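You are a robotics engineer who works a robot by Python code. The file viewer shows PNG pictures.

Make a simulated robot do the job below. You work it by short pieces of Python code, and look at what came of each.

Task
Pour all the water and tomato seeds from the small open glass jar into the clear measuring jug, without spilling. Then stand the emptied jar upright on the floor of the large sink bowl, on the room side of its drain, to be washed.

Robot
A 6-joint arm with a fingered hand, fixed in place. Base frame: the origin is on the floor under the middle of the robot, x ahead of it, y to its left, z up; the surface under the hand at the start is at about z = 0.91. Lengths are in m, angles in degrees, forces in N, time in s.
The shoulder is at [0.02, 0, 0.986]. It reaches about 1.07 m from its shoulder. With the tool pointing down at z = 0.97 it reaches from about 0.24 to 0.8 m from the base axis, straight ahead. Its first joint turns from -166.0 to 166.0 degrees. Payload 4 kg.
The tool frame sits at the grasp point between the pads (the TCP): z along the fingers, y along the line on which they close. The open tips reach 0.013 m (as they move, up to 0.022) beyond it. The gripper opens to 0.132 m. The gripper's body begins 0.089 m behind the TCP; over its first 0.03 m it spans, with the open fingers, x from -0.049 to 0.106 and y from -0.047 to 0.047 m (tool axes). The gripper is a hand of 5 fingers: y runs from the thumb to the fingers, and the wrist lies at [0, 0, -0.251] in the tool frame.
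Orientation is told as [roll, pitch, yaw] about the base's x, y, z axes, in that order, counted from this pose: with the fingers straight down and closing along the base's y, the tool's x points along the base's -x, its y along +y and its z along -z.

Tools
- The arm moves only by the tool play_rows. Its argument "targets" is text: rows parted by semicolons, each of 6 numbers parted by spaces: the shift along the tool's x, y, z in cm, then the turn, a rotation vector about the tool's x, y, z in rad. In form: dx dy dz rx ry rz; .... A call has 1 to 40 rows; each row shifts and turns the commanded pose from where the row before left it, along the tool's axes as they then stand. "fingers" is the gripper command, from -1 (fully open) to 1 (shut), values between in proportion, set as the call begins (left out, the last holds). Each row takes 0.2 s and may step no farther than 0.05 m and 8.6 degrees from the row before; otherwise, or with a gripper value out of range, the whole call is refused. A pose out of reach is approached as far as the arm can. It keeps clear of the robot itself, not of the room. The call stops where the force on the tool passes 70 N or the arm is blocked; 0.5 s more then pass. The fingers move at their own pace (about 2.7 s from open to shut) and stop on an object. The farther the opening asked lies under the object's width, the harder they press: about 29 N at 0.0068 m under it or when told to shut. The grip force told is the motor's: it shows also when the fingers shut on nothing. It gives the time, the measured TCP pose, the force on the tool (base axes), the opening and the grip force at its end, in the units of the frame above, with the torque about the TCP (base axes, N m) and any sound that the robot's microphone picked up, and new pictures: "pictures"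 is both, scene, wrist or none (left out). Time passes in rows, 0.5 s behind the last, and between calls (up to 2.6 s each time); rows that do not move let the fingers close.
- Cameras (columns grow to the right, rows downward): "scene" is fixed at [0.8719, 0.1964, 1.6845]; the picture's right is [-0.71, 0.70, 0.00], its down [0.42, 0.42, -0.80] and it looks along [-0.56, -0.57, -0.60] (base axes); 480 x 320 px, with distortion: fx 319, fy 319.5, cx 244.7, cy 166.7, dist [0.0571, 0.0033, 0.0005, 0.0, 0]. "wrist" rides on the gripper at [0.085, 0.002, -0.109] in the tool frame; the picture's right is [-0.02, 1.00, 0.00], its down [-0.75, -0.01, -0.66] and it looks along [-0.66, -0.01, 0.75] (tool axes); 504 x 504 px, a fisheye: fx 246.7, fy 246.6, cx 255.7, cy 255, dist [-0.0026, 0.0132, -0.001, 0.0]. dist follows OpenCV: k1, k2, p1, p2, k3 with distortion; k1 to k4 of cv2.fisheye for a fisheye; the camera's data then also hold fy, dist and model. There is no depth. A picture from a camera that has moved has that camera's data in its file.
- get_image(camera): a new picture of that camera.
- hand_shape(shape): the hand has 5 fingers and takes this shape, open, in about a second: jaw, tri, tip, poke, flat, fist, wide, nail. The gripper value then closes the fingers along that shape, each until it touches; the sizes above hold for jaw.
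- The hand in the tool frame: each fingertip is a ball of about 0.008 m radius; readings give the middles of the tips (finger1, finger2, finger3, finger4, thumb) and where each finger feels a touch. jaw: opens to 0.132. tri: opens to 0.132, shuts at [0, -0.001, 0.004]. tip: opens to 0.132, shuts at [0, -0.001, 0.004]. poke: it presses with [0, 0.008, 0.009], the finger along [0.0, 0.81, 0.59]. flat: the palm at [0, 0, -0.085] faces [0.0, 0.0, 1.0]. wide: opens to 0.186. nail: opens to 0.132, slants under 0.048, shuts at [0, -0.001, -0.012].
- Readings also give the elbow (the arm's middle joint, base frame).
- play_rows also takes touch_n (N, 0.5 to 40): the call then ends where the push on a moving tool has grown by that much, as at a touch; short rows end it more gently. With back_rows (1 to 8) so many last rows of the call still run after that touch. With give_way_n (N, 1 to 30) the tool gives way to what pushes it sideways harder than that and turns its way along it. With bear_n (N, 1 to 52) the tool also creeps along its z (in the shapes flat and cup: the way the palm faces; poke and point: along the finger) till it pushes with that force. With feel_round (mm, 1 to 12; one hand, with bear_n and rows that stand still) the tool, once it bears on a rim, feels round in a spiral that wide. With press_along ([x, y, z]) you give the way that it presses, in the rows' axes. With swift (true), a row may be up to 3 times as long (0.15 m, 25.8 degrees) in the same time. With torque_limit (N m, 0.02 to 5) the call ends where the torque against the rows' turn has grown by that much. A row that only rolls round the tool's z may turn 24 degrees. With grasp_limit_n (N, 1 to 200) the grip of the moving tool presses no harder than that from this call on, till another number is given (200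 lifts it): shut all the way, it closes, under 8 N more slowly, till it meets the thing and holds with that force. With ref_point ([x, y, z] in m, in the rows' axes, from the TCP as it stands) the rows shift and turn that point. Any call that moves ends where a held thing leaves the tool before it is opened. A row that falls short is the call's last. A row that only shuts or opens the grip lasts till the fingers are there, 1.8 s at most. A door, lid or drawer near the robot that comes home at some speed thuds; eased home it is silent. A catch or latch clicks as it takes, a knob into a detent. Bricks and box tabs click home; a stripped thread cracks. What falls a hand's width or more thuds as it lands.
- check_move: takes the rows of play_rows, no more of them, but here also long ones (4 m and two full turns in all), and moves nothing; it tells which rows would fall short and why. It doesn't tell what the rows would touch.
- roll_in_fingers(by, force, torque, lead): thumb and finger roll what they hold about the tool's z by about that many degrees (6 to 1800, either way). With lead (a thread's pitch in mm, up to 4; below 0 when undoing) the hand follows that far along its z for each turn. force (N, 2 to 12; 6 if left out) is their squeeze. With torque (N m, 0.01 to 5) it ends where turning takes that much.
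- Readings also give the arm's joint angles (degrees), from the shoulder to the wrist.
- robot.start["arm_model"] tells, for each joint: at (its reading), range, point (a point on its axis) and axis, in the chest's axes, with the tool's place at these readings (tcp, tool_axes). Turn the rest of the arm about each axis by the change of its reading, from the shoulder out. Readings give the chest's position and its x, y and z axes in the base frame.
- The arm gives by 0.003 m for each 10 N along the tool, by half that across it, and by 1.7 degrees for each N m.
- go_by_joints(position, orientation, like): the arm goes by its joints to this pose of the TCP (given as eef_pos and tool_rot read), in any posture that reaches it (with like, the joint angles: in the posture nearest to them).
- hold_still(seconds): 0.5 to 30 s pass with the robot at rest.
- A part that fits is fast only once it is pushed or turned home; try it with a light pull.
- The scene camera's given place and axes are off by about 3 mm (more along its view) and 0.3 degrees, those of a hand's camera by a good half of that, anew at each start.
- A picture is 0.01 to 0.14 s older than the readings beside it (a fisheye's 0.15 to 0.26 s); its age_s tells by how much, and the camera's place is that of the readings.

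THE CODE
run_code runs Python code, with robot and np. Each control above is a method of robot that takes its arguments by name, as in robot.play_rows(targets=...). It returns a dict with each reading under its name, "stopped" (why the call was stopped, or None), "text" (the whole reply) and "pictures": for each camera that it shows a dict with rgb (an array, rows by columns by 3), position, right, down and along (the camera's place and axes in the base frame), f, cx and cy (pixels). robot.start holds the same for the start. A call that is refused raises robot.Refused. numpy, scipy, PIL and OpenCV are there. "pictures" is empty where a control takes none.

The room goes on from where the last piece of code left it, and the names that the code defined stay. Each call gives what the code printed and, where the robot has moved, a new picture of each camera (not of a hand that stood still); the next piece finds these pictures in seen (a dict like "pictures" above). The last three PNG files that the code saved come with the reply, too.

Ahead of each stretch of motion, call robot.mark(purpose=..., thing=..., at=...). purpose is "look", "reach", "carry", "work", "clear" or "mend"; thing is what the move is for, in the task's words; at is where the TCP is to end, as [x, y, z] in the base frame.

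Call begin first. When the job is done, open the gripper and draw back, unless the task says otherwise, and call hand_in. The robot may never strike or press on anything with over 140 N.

Request:
begin()

```text
The code runs in /workdir/runs/start0.
clock: 0.0
eef_pos: [0.148, -0.4135, 1.2917]
tool_rot: [0.0, 0.1, 0.0]
force: [-0.4, 0.2, 0.0]
torque: [0.01, 0.03, 0.01]
opening: 0.1319
gripper_force: 0.1
shape: jaw
fingertips: [[0.0347, 0.0745, 0.0054], [0.0123, 0.074, 0.0045], [-0.0122, 0.0741, 0.0047], [-0.0353, 0.074, 0.0049], [0.0007, -0.0761, 0.0026]]
joint angles: [72.8, 6.5, 0.0, 71.8, -0.4, 101.7, -162.5]
elbow: [0.0454, -0.0877, 1.4332]
chest position: [-0.0001, -0.0001, 0.9853]
chest axes: [[1.0, 0.0002, 0.0], [-0.0002, 1.0, 0.0], [0.0, 0.0, 1.0]]
at 0 s; pictures: scene, wrist
```

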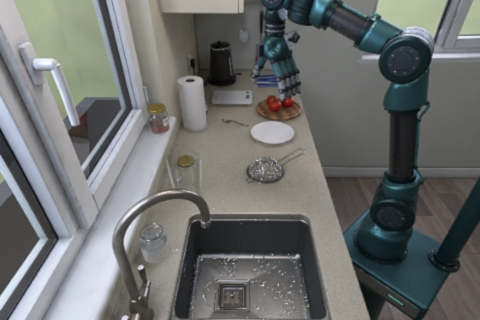

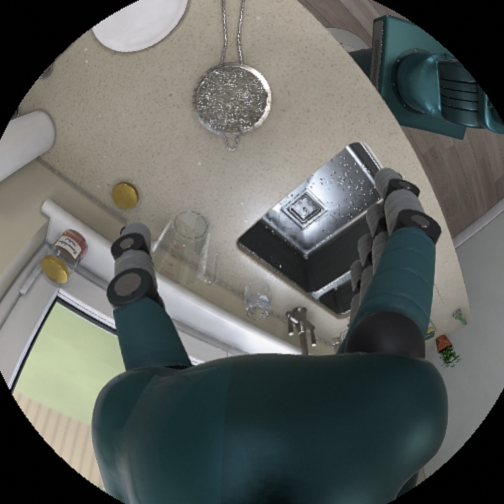

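```python
import cv2, json
from PIL import Image
S=robot.start
print(S.keys())
for k,v in S.items():
    if k not in('pictures','text'): print(k,v)
for c,p in S['pictures'].items():
    print(c,{k:v for k,v in p.items() if k!='rgb'})
def save(rgb,name,box=None,s=3):
    im=Image.fromarray(np.asarray(rgb).astype(np.uint8))
    if box: im=im.crop(box)
    im=im.resize((int(im.width*s),int(im.height*s)),Image.BICUBIC); im.save(name)
save(S['pictures']['scene']['rgb'],'a.png',s=3)
save(S['pictures']['wrist']['rgb'],'b.png',s=2.5)
save(S['pictures']['scene']['rgb'],'c.png',box=(100,130,260,290),s=7)
```

```text
dict_keys(['stopped', 'text', 'clock', 'eef_pos', 'tool_rot', 'force', 'torque', 'opening', 'gripper_force', 'shape', 'fingertips', 'joint angles', 'elbow', 'chest position', 'chest axes', 'pictures', 'arm_model'])
stopped None
clock 0.0
eef_pos [0.148, -0.4135, 1.2917]
tool_rot [0.0, 0.1, 0.0]
force [-0.4, 0.2, 0.0]
torque [0.01, 0.03, 0.01]
opening 0.1319
gripper_force 0.1
shape jaw
fingertips [[0.0347, 0.0745, 0.0054], [0.0123, 0.074, 0.0045], [-0.0122, 0.0741, 0.0047], [-0.0353, 0.074, 0.0049], [0.0007, -0.0761, 0.0026]]
joint angles [72.8, 6.5, 0.0, 71.8, -0.4, 101.7, -162.5]
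elbow [0.0454, -0.0877, 1.4332]
chest position [-0.0001, -0.0001, 0.9853]
chest axes [[1.0, 0.0002, 0.0], [-0.0002, 1.0, 0.0], [0.0, 0.0, 1.0]]
arm_model {'at': [72.83, 6.51, 0.0, 71.82, -0.36, 101.65, -162.48], 'range': [[-164.0, 164.0], [-84.0, 118.0], [0.0, 0.0], [2.0, 147.0], [-84.0, 84.0], [-115.0, 115.0], [-172.0, 172.0]], 'point': [[0.02, 0.0, -0.1761], [0.02, 0.0, 0.0], [0.0246, -0.0148, 0.1355], [0.0471, -0.0875, 0.4472], [0.1236, -0.3354, 0.542], [0.1485, -0.4139, 0.559], [0.1484, -0.4139, 0.489]], 'axis': [[0.0, 0.0, -1.0], [0.9554, 0.2953, 0.0], [0.0, 0.0, 0.0], [0.9554, 0.2953, 0.0], [0.0597, -0.1932, -0.9793], [0.9536, 0.3011, -0.0013], [-0.0011, -0.0006, -1.0]], 'slides': [False, False, False, False, False, False, False], 'tcp': [0.1482, -0.414, 0.3076], 'tool_axes': [[-1.0, -0.0001, 0.0011], [-0.0001, 1.0, -0.0006], [-0.0011, -0.0006, -1.0]]}
scene {'position': array([0.8719, 0.1964, 1.6845]), 'right': array([-0.711 ,  0.7032,  0.    ]), 'down': array([ 0.4203,  0.425 , -0.8017]), 'along': array([-0.5638, -0.57  , -0.5977]), 'f': 319.0, 'cx': 244.7, 'cy': 166.7, 'fy': 319.5, 'dist': array([0.0571, 0.0033, 0.0005, 0.    , 0.    ]), 'model': 'radial', 'age_s': 0.098}
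wrist {'position': array([ 0.063 , -0.4118,  1.4018]), 'right': array([2.120e-02, 9.998e-01, 5.000e-04]), 'down': array([ 0.7532, -0.0163,  0.6576]), 'along': array([ 0.6575, -0.0137, -0.7533]), 'f': 246.7, 'cx': 255.7, 'cy': 255.0, 'fy': 246.6, 'dist': array([-0.0026,  0.0132, -0.001 ,  0.    ]), 'model': 'fisheye', 'age_s': 0.184}
at 0 s; pictures: a.png, b.png, c.png
```

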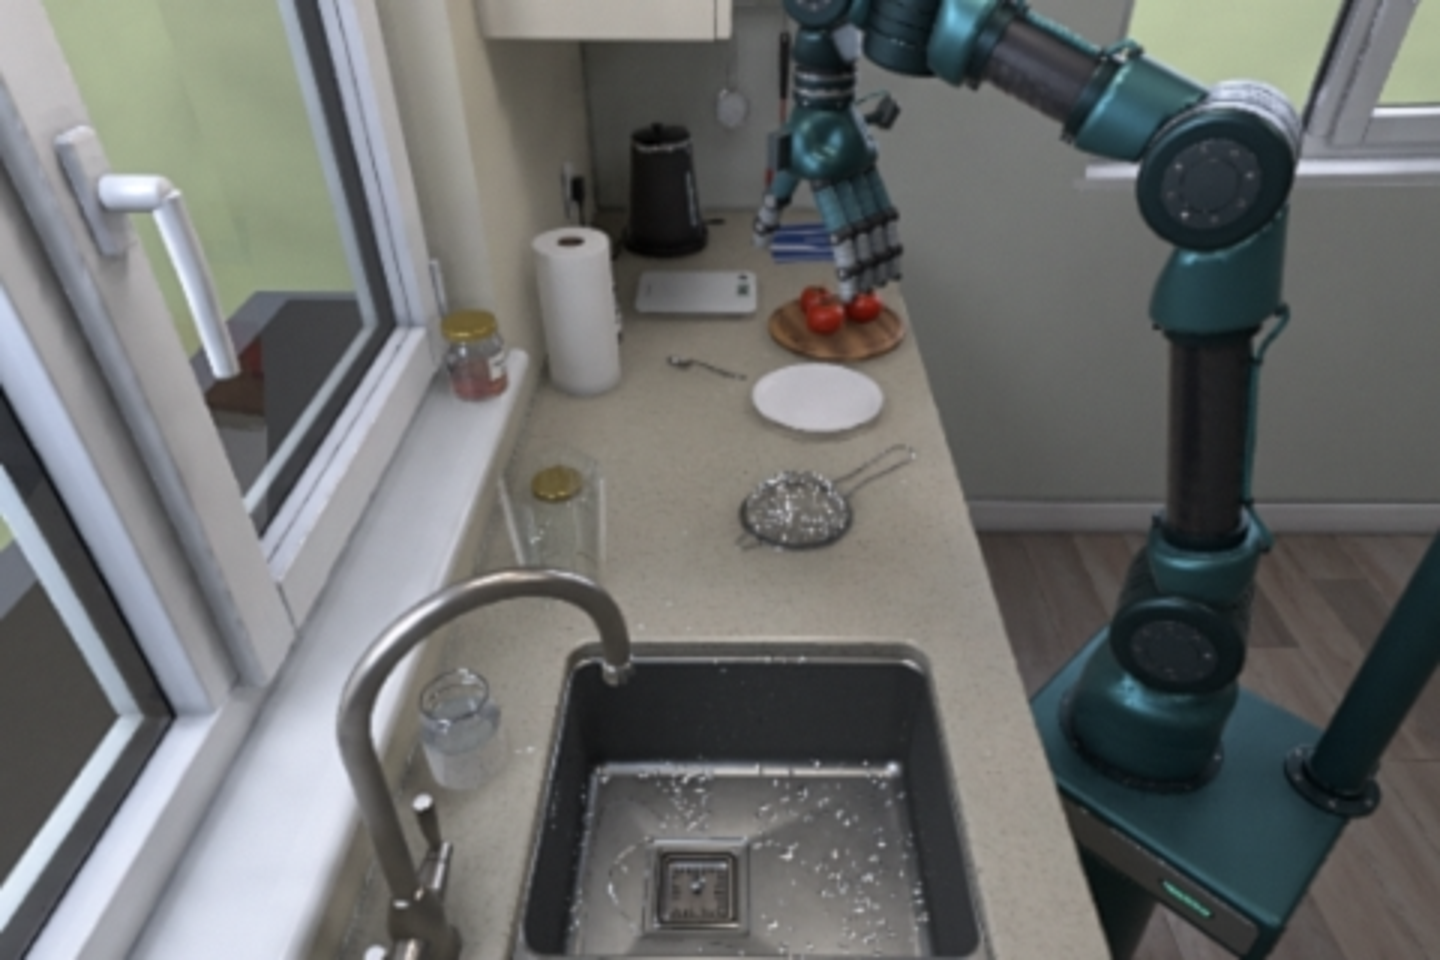

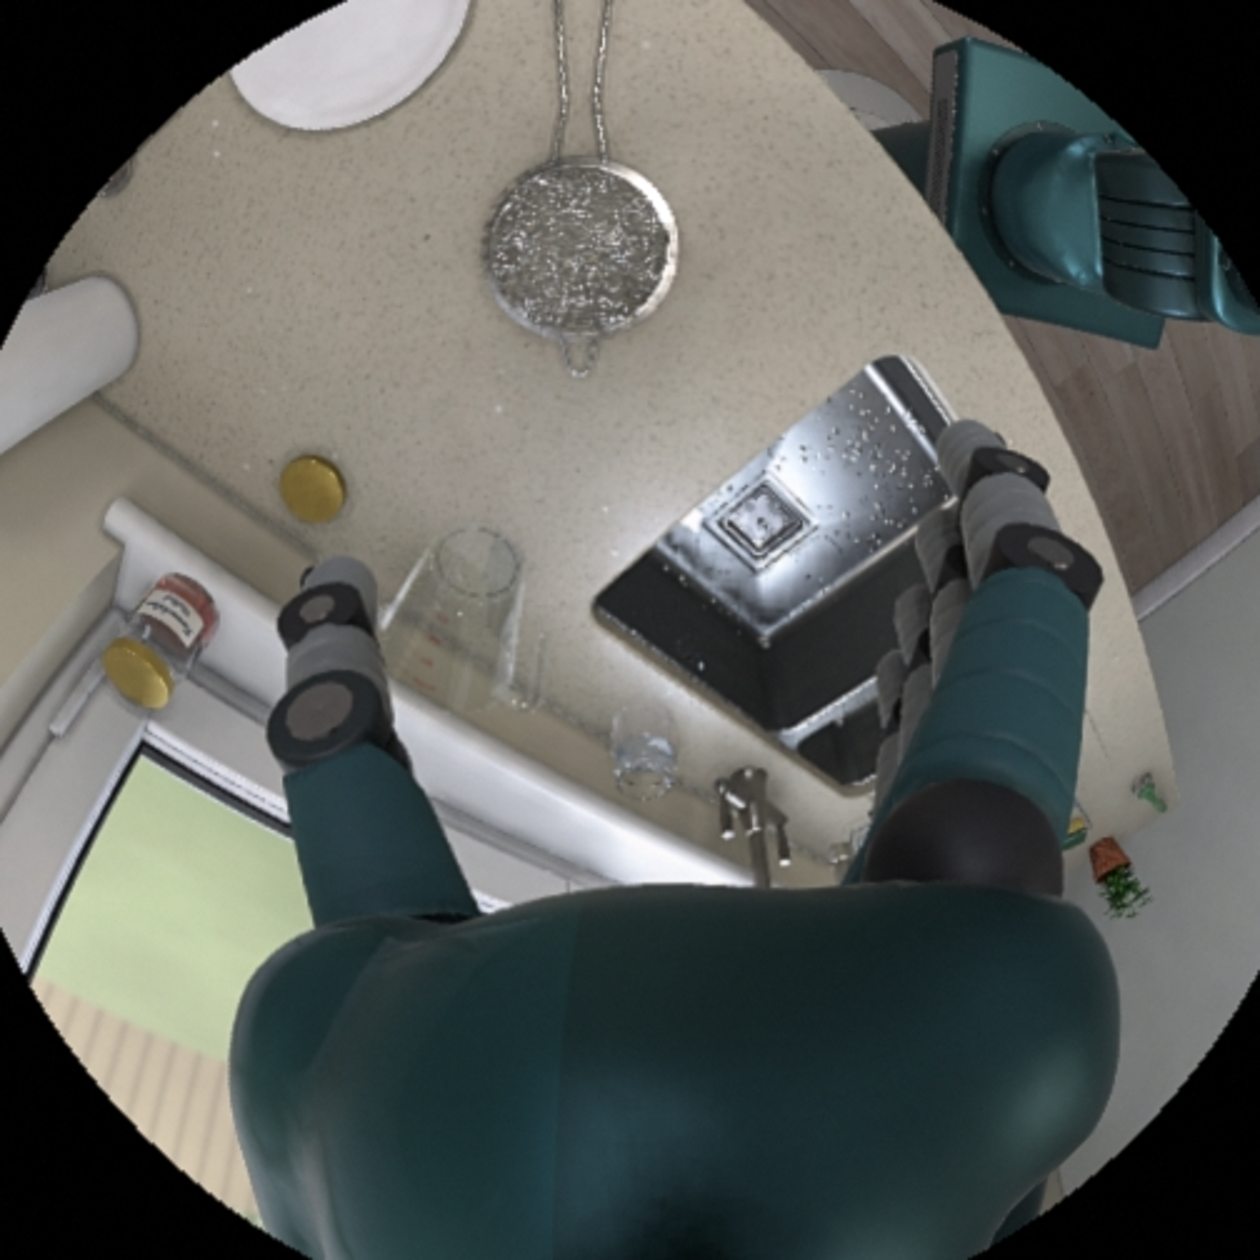

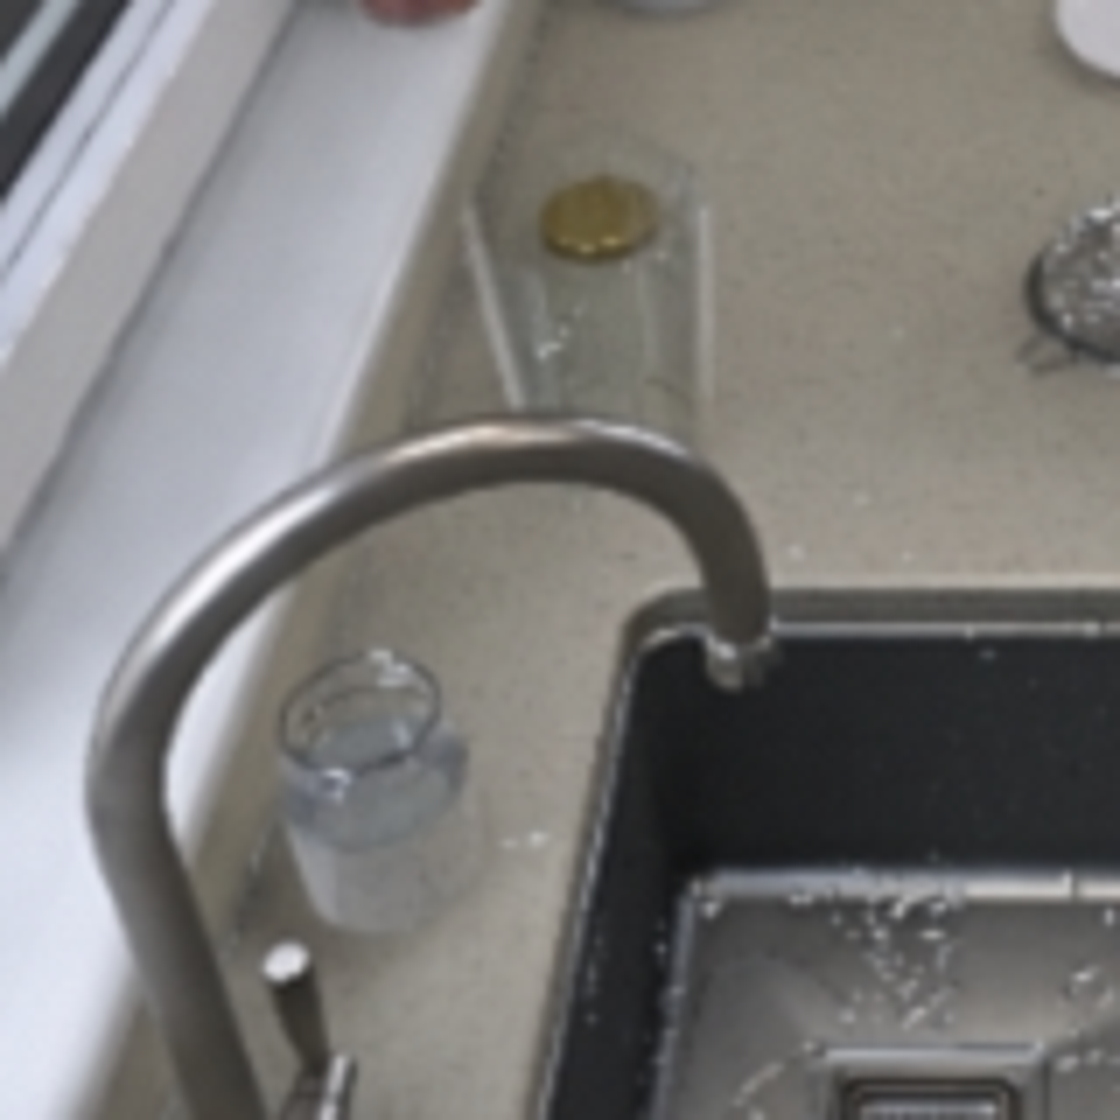

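```python
def avg(cam,n=8):
    L=[];
    for i in range(n):
        r=robot.get_image(camera=cam)
        p=r['pictures'][cam]; L.append(p['rgb'].astype(float))
    p=dict(p); p['rgb']=np.mean(L,0); return p
def Rc(p): return np.array([p['right'],p['down'],p['along']])
def Kc(p): return np.array([[p['f'],0,p['cx']],[0,p['fy'],p['cy']],[0,0,1.]])
def ray(p,uv):
    u=np.array(uv,float).reshape(1,1,2)
    if p['model']=='fisheye':
        x=(u[0,0,0]-p['cx'])/p['f']; y=(u[0,0,1]-p['cy'])/p['fy']; td=np.hypot(x,y); k=p['dist']; t=td
        for i in range(20): t=td/(1+k[0]*t**2+k[1]*t**4+k[2]*t**6+k[3]*t**8)
        d=np.array([np.sin(t)*x/td,np.sin(t)*y/td,np.cos(t)])
    else:
        n=cv2.undistortPoints(u,Kc(p),np.array(p['dist']))[0,0]; d=np.array([n[0],n[1],1.])
    d=Rc(p).T@d; return d/np.linalg.norm(d)
def proj(p,X):
    X=np.atleast_2d(X); c=(X-p['position'])@Rc(p).T
    if p['model']=='fisheye':
        r=np.hypot(c[:,0],c[:,1]); t=np.arctan2(r,c[:,2]); k=p['dist']
        td=t*(1+k[0]*t**2+k[1]*t**4+k[2]*t**6+k[3]*t**8)
        return np.c_[p['cx']+p['f']*td*c[:,0]/r,p['cy']+p['fy']*td*c[:,1]/r]
    return cv2.projectPoints(c.reshape(-1,1,3),np.zeros(3),np.zeros(3),Kc(p),np.array(p['dist']))[0][:,0]
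def onz(p,uv,z):
    d=ray(p,uv); return p['position']+d*(z-p['position'][2])/d[2]
def tri(*obs):
    A=np.zeros((3,3));b=np.zeros(3)
    for p,uv in obs:
        d=ray(p,uv);M=np.eye(3)-np.outer(d,d);A+=M;b+=M@p['position']
    X=np.linalg.solve(A,b)
    return X,[float(np.linalg.norm(np.cross(X-p['position'],ray(p,uv)))) for p,uv in obs]
def zoom(p,name,box,s,lo=None,hi=None,curves=(),grid=10):
    a=np.asarray(p['rgb'],float)[box[1]:box[3],box[0]:box[2]]
    if lo is not None: a=(a-lo)/(hi-lo)*255
    a=cv2.resize(a,None,fx=s,fy=s,interpolation=cv2.INTER_CUBIC).clip(0,255).astype(np.uint8).copy()
    f=lambda uv:((np.array(uv)-box[:2]+0.5)*s-0.5)
    if grid:
        for x in range(-(-box[0]//grid)*grid,box[2],grid):
            X=int(f([x,0])[0]); cv2.line(a,(X,0),(X,8),(255,255,0),1); cv2.putText(a,str(x),(X-12,22),0,0.4,(255,255,0),1)
        for y in range(-(-box[1]//grid)*grid,box[3],grid):
            Y=int(f([0,y])[1]); cv2.line(a,(0,Y),(8,Y),(255,255,0),1); cv2.putText(a,str(y),(10,Y+4),0,0.4,(255,255,0),1)
    cols=[(255,0,0),(0,255,0),(0,120,255),(255,0,255),(0,255,255),(255,160,0)]
    for i,c in enumerate(curves):
        for q in f(proj(p,c)): cv2.circle(a,(int(round(q[0])),int(round(q[1]))),1,cols[i%6],-1)
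    Image.fromarray(a).save(name)
sc0=avg('scene',10); wr0=avg('wrist',10)
zoom(sc0,'a.png',(125,205,185,280),14,60,200)
zoom(sc0,'b.png',(150,135,220,215),13,80,190)
zoom(wr0,'c.png',(140,195,300,335),8,70,200)
```

```text
at 0 s; pictures: a.png, b.png, c.png
```

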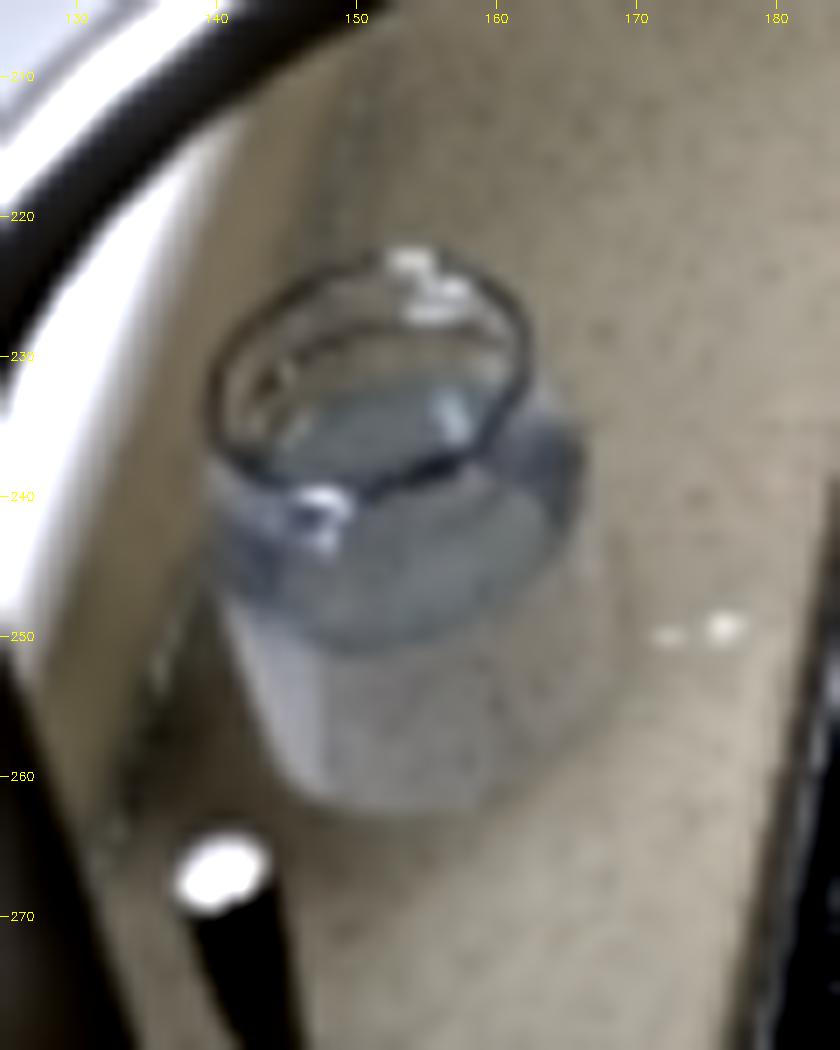

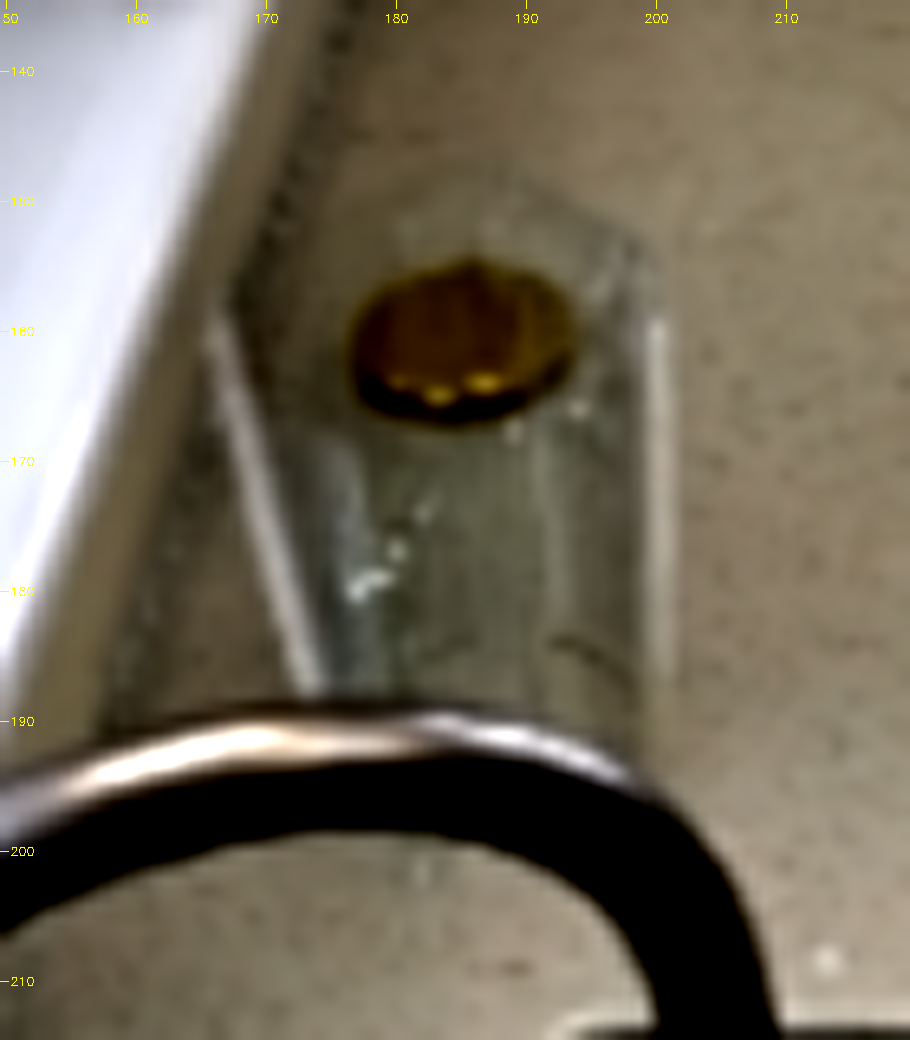

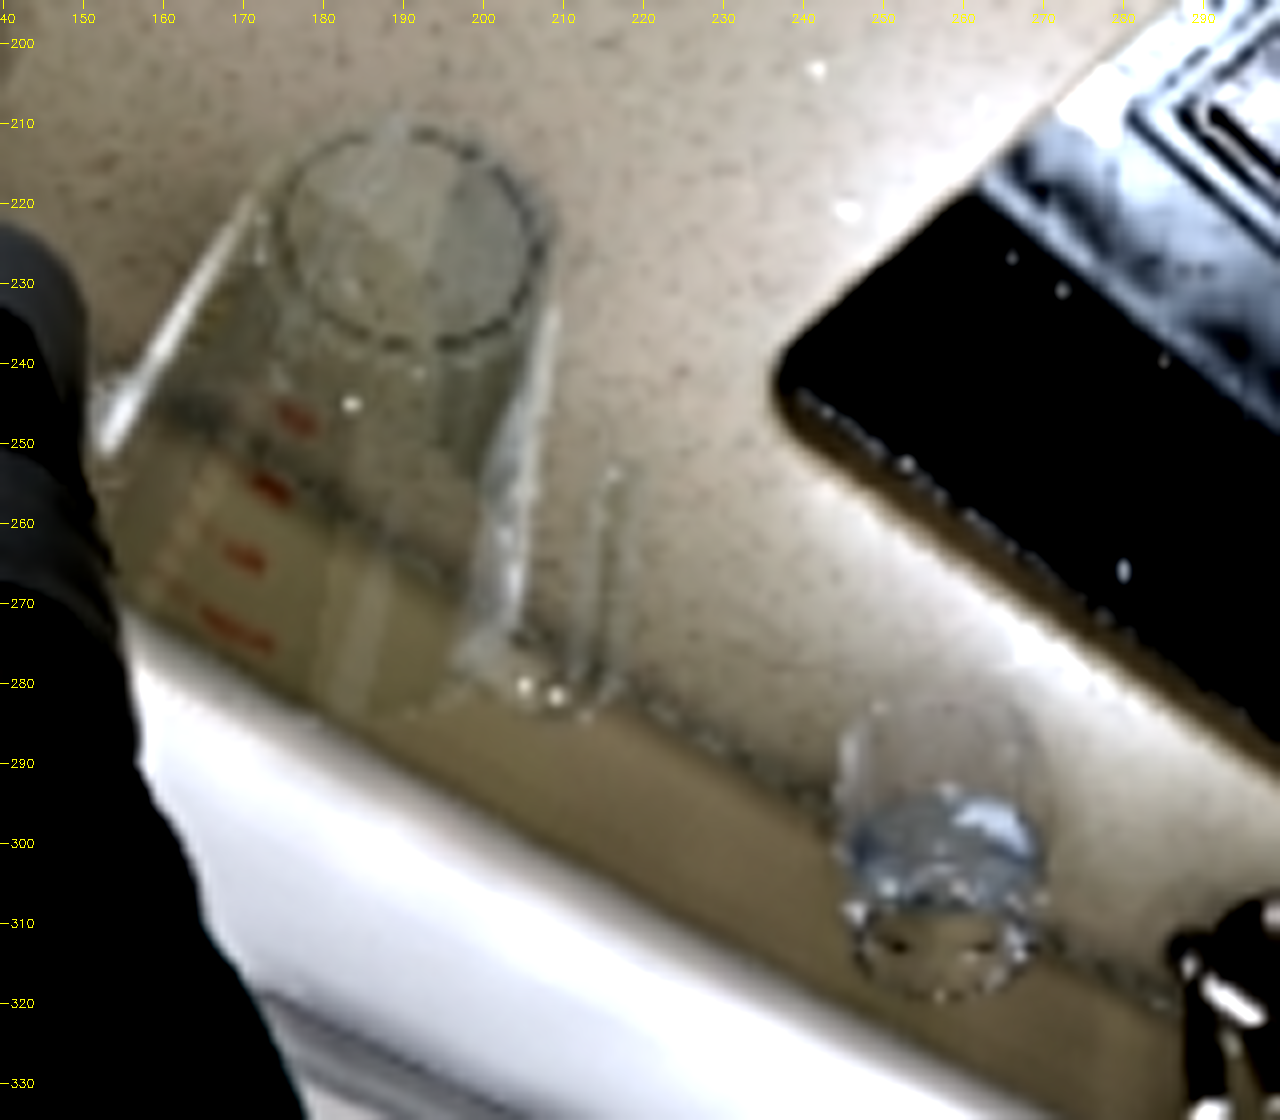

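```python
np.set_printoptions(precision=4,suppress=True,linewidth=150)
print('jar rim',tri((sc0,(151,231.3)),(wr0,(257.7,312.5))))
print('jar water',tri((sc0,(153,241.5)),(wr0,(257.7,302))))
print('lid',tri((sc0,(184.8,160)),(wr0,(124,196))))
print('drop',tri((sc0,(213.2,208.3)),(wr0,(241.8,203.3))))
print('drain',tri((sc0,(232,295)),(wr0,(304.5,209))))
for z in (0.91,):
    print('jar base sc',onz(sc0,(156.5,253.5),z),'wr',onz(wr0,(257,287),z))
    print('jug base wr',onz(wr0,(190.3,224.5),z))
    print('sink corner',onz(sc0,(190,215),z),onz(wr0,(236.5,242),z))
    for uv in [(190,214),(305,214),(330,318),(170,318),(299,100),(369,318),(157,187),(176,135),(133,263)]: print(uv,onz(sc0,uv,z))
zoom(sc0,'a.png',(100,170,380,320),5,grid=20)
zoom(wr0,'b.png',(220,120,420,370),5,grid=20)
```

```text
jar rim (array([ 0.6265, -0.4203,  1.0021]), [0.0030435265874533806, 0.0030435265874533594])
jar water (array([ 0.6287, -0.4197,  0.9625]), [0.002351247421378429, 0.0023512474213786025])
lid (array([ 0.2938, -0.7338,  0.9194]), [0.0039928889627193955, 0.003992888962719526])
drop (array([ 0.3631, -0.4618,  0.8771]), [0.012718518906103933, 0.012718518906103853])
drain (array([ 0.476 , -0.2607,  0.703 ]), [0.002241817769620706, 0.0022418177696207657])
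jar base sc [ 0.6284 -0.4208  0.91  ] wr [ 0.62   -0.4196  0.91  ]
jug base wr [ 0.3895 -0.5789  0.91  ]
sink corner [ 0.4634 -0.4786  0.91  ] [ 0.4474 -0.4685  0.91  ]
(190, 214) [ 0.4606 -0.4824  0.91  ]
(305, 214) [ 0.1842 -0.2091  0.91  ]
(330, 318) [0.4291 0.047  0.91  ]
(170, 318) [ 0.7091 -0.2295  0.91  ]
(299, 100) [-0.5151 -0.7726  0.91  ]
(369, 318) [0.3603 0.1127 0.91  ]
(157, 187) [ 0.4626 -0.6823  0.91  ]
(176, 135) [ 0.1955 -0.9436  0.91  ]
(133, 263) [ 0.6934 -0.4396  0.91  ]
at 0 s; pictures: a.png, b.png
```

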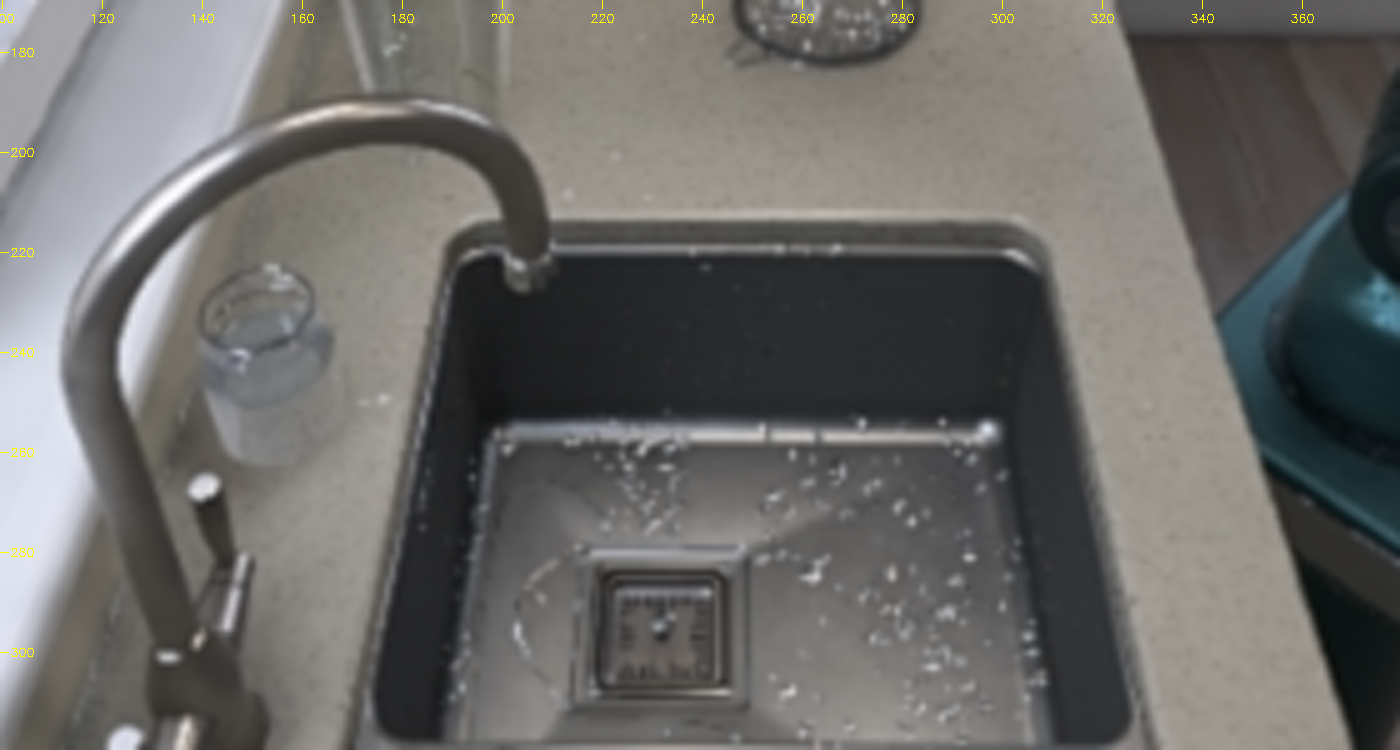

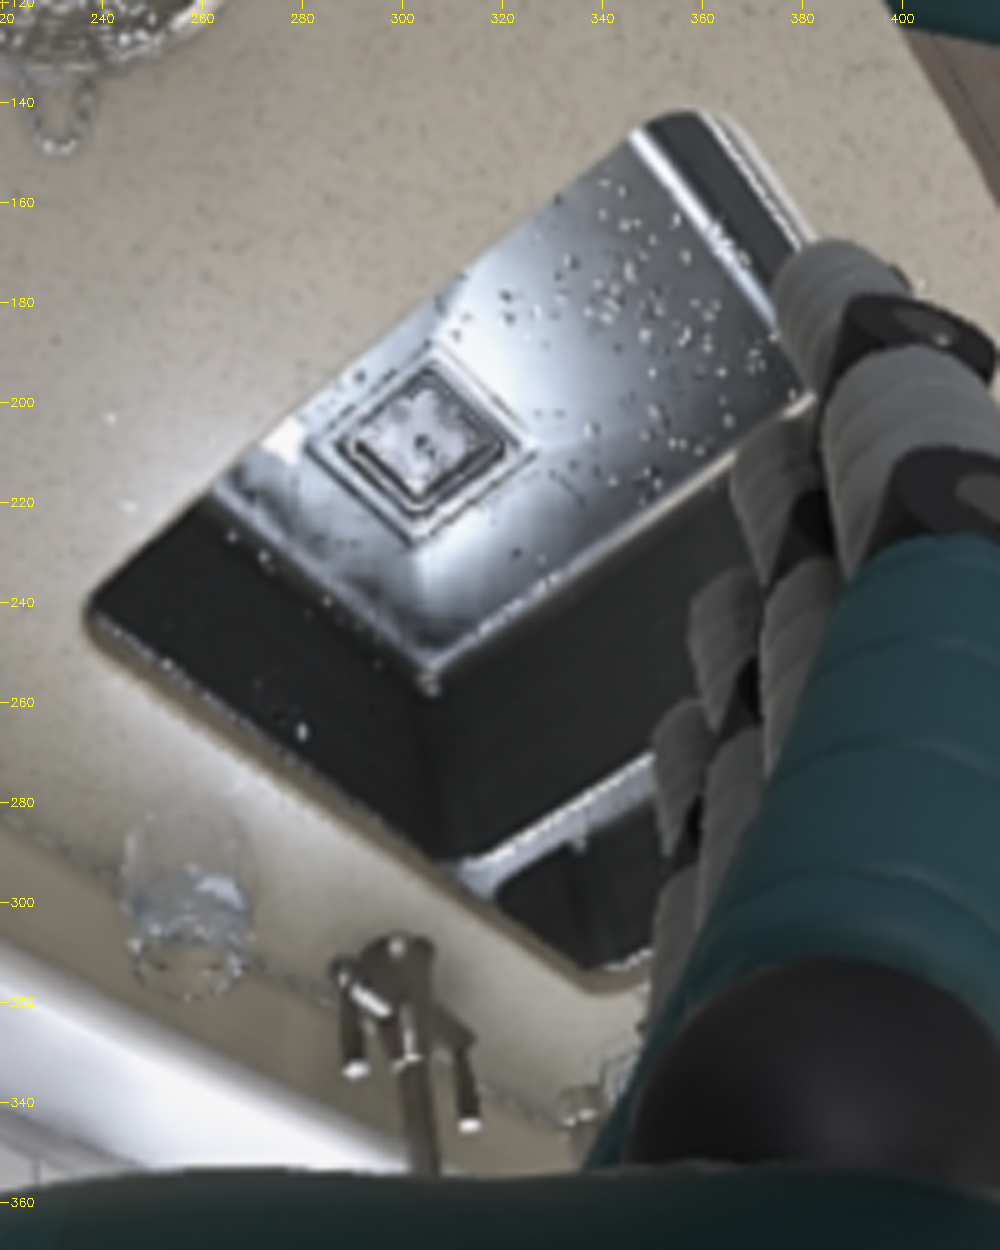

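```python
from scipy.spatial.transform import Rotation as Rot
RC=Rot.from_euler('z',-45,degrees=True).as_matrix()  # columns: Xc (to wall), Yc (along), Z
toC=lambda X: np.asarray(X)@RC
toB=lambda X: np.asarray(X)@RC.T
def T(name,*o):
    X,e=tri(*o); print(name,toC(X),np.round(e[0],4)); return X
print('sc cam',toC(sc0['position']),'wr cam',toC(wr0['position']),'tcp',toC(S['eef_pos']))
T('lever1 tip',(sc0,(140.3,266.7)),(wr0,(290.7,333.3)))
T('lever2 tip',(sc0,(124.7,317.3)),(wr0,(313.3,344.3)))
T('lever1 root',(sc0,(147,283)),(wr0,(288.5,313)))
T('tap base',(sc0,(143,314)),(wr0,(299,312)))
T('jar rim',(sc0,(151,231.3)),(wr0,(257.7,312.5)))
T('drain',(sc0,(232,295)),(wr0,(304.5,209)))
T('drain c1',(sc0,(249,279.5)),(wr0,(306,188.5)))
T('drain c2',(sc0,(249,310.5)),(wr0,(327,209.5)))
T('drain c3',(sc0,(214,310.5)),(wr0,(302,229)))
T('drain c4',(sc0,(216.5,279.5)),(wr0,(281,209)))
T('sill jar lid',(sc0,(156.3,107.3)),(wr0,(55,269.5)))
T('sill end',(sc0,(173,117.5)),(wr0,(47,201)))
zoom(sc0,'a.png',(90,60,220,200),8,grid=10)
zoom(wr0,'b.png',(20,170,160,310),8,grid=10)
```

```text
sc cam [0.4777 0.7554 1.6845] wr cam [ 0.3357 -0.2466  1.4018] tcp [ 0.397  -0.1877  1.2917]
lever1 tip [0.7309 0.2752 1.0221] 0.0027
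lever2 tip [0.7313 0.396  1.0189] 0.0018
lever1 root [0.7284 0.271  0.9493] 0.0028
tap base [0.7287 0.3324 0.9153] 0.002
jar rim [0.7402 0.1458 1.0021] 0.003
drain [0.521  0.1522 0.703 ] 0.0022
drain c1 [0.466  0.0961 0.7065] 0.0003
drain c2 [0.4654 0.2061 0.7059] 0.0016
drain c3 [0.577  0.2067 0.7064] 0.0011
drain c4 [0.5764 0.0961 0.7045] 0.0027
sill jar lid [ 0.8166 -0.3501  1.1346] 0.0042
sill end [ 0.785  -0.4607  1.0284] 0.0095
at 0 s; pictures: a.png, b.png
```

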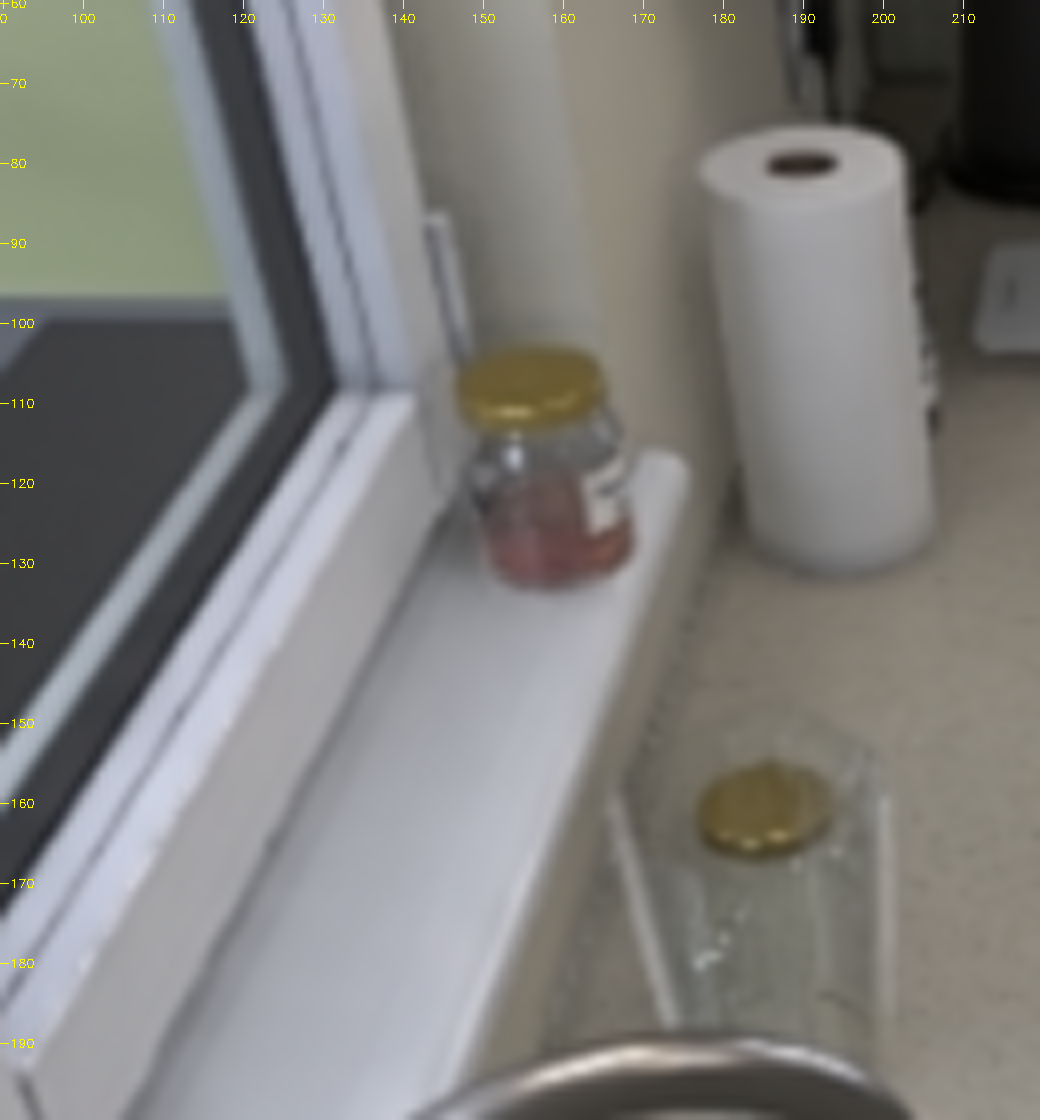

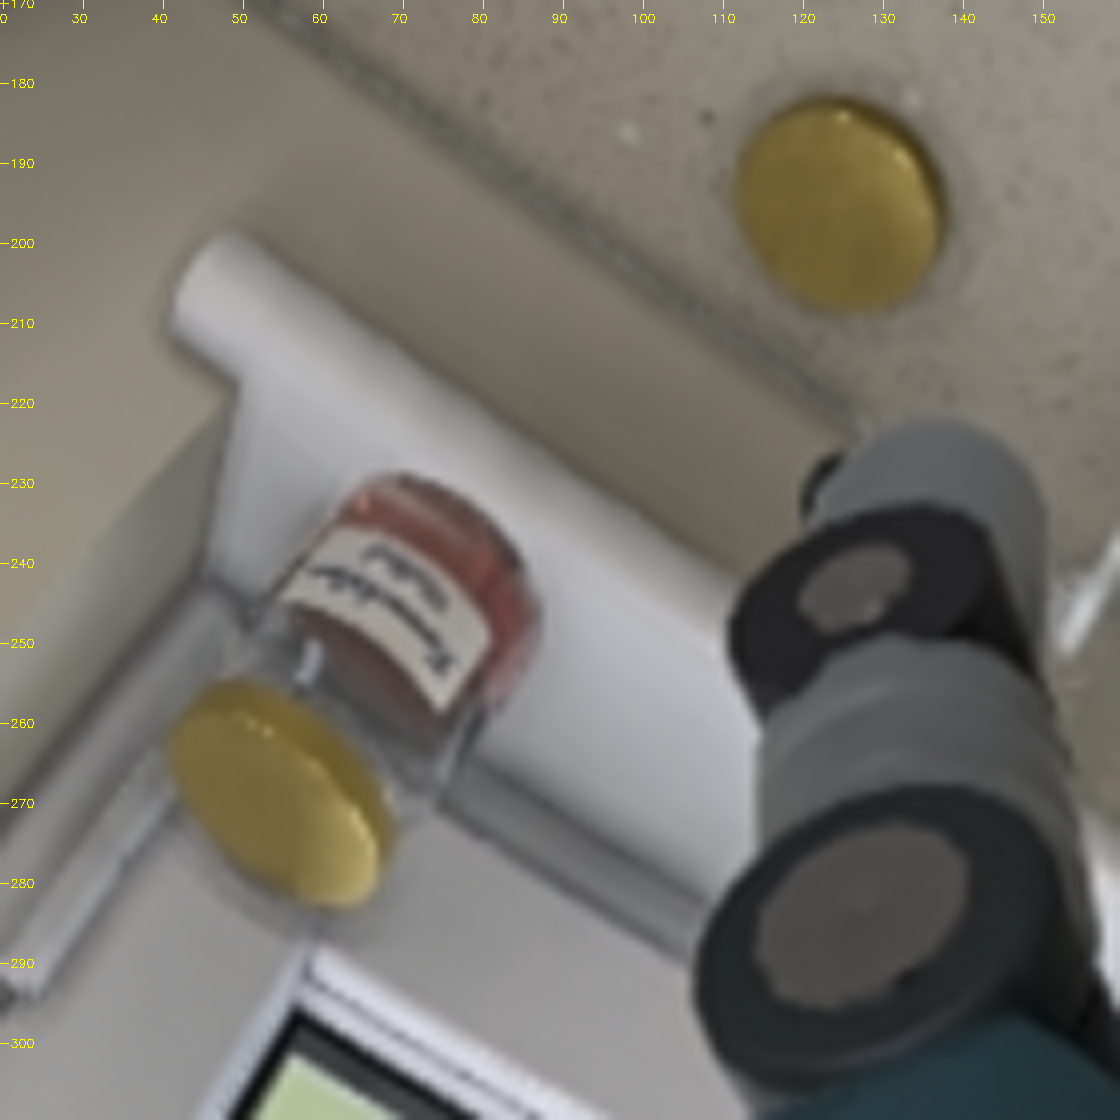

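```python
def circ(c,r,z,n=60):
    t=np.linspace(0,2*np.pi,n,endpoint=False)
    return toB(np.c_[c[0]+r*np.cos(t),c[1]+r*np.sin(t),np.full(n,z)])
def seg(a,b,n=60): return toB(np.linspace(a,b,n))
def onC(p,uv,ax,val):
    d=toC(ray(p,uv)); o=toC(p['position']); return o+d*(val-o[ax])/d[ax]
print('tap in plane Yc=.334')
for uv in [(137,300),(117,245),(128,215),(150,199),(178,193.5),(198,201),(205,215),(206,226)]: print(uv,onC(sc0,uv,1,0.334))
print('tap riser in wrist',onC(wr0,(305,352),1,0.334))
for z in (1.02,1.03,1.04,1.05):
    print(z,'sill front sc',onC(sc0,(166,150),2,z),onC(sc0,(147,195),2,z),'wr lower',onC(wr0,(110,240),2,z),onC(wr0,(220,305),2,z))
jar=np.array([0.739,0.147]); jug=np.array([0.688,-0.134])
cj=[circ(jar,0.031,1.002),circ(jar,0.037,0.965),circ(jar,0.037,0.91)]
cg=[circ(jug,0.045,0.91),circ(jug,0.057,1.04),circ(jug,0.057,1.06)]
zoom(sc0,'a.png',(125,135,220,280),8,60,200,curves=cj+cg)
zoom(wr0,'b.png',(140,195,300,335),8,70,200,curves=cj+cg)
```

```text
tap in plane Yc=.334
(137, 300) [0.7323 0.334  0.9805]
(117, 245) [0.7343 0.334  1.1752]
(128, 215) [0.6951 0.334  1.2586]
(150, 199) [0.648  0.334  1.2983]
(178, 193.5) [0.597  0.334  1.3113]
(198, 201) [0.5635 0.334  1.2936]
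(205, 215) [0.5536 0.334  1.2585]
(206, 226) [0.5538 0.334  1.2292]
tap riser in wrist [0.7249 0.334  1.0682]
1.02 sill front sc [ 0.7769 -0.2385  1.02  ] [0.7845 0.0122 1.02  ] wr lower [ 0.7663 -0.2777  1.02  ] [0.7623 0.0357 1.02  ]
1.03 sill front sc [ 0.7724 -0.2236  1.03  ] [0.7799 0.0234 1.03  ] wr lower [ 0.7551 -0.2769  1.03  ] [0.7511 0.0283 1.03  ]
1.04 sill front sc [ 0.7679 -0.2086  1.04  ] [0.7753 0.0345 1.04  ] wr lower [ 0.7438 -0.2761  1.04  ] [0.74   0.0209 1.04  ]
1.05 sill front sc [ 0.7634 -0.1936  1.05  ] [0.7706 0.0457 1.05  ] wr lower [ 0.7325 -0.2753  1.05  ] [0.7288 0.0135 1.05  ]
at 0 s; pictures: a.png, b.png
```

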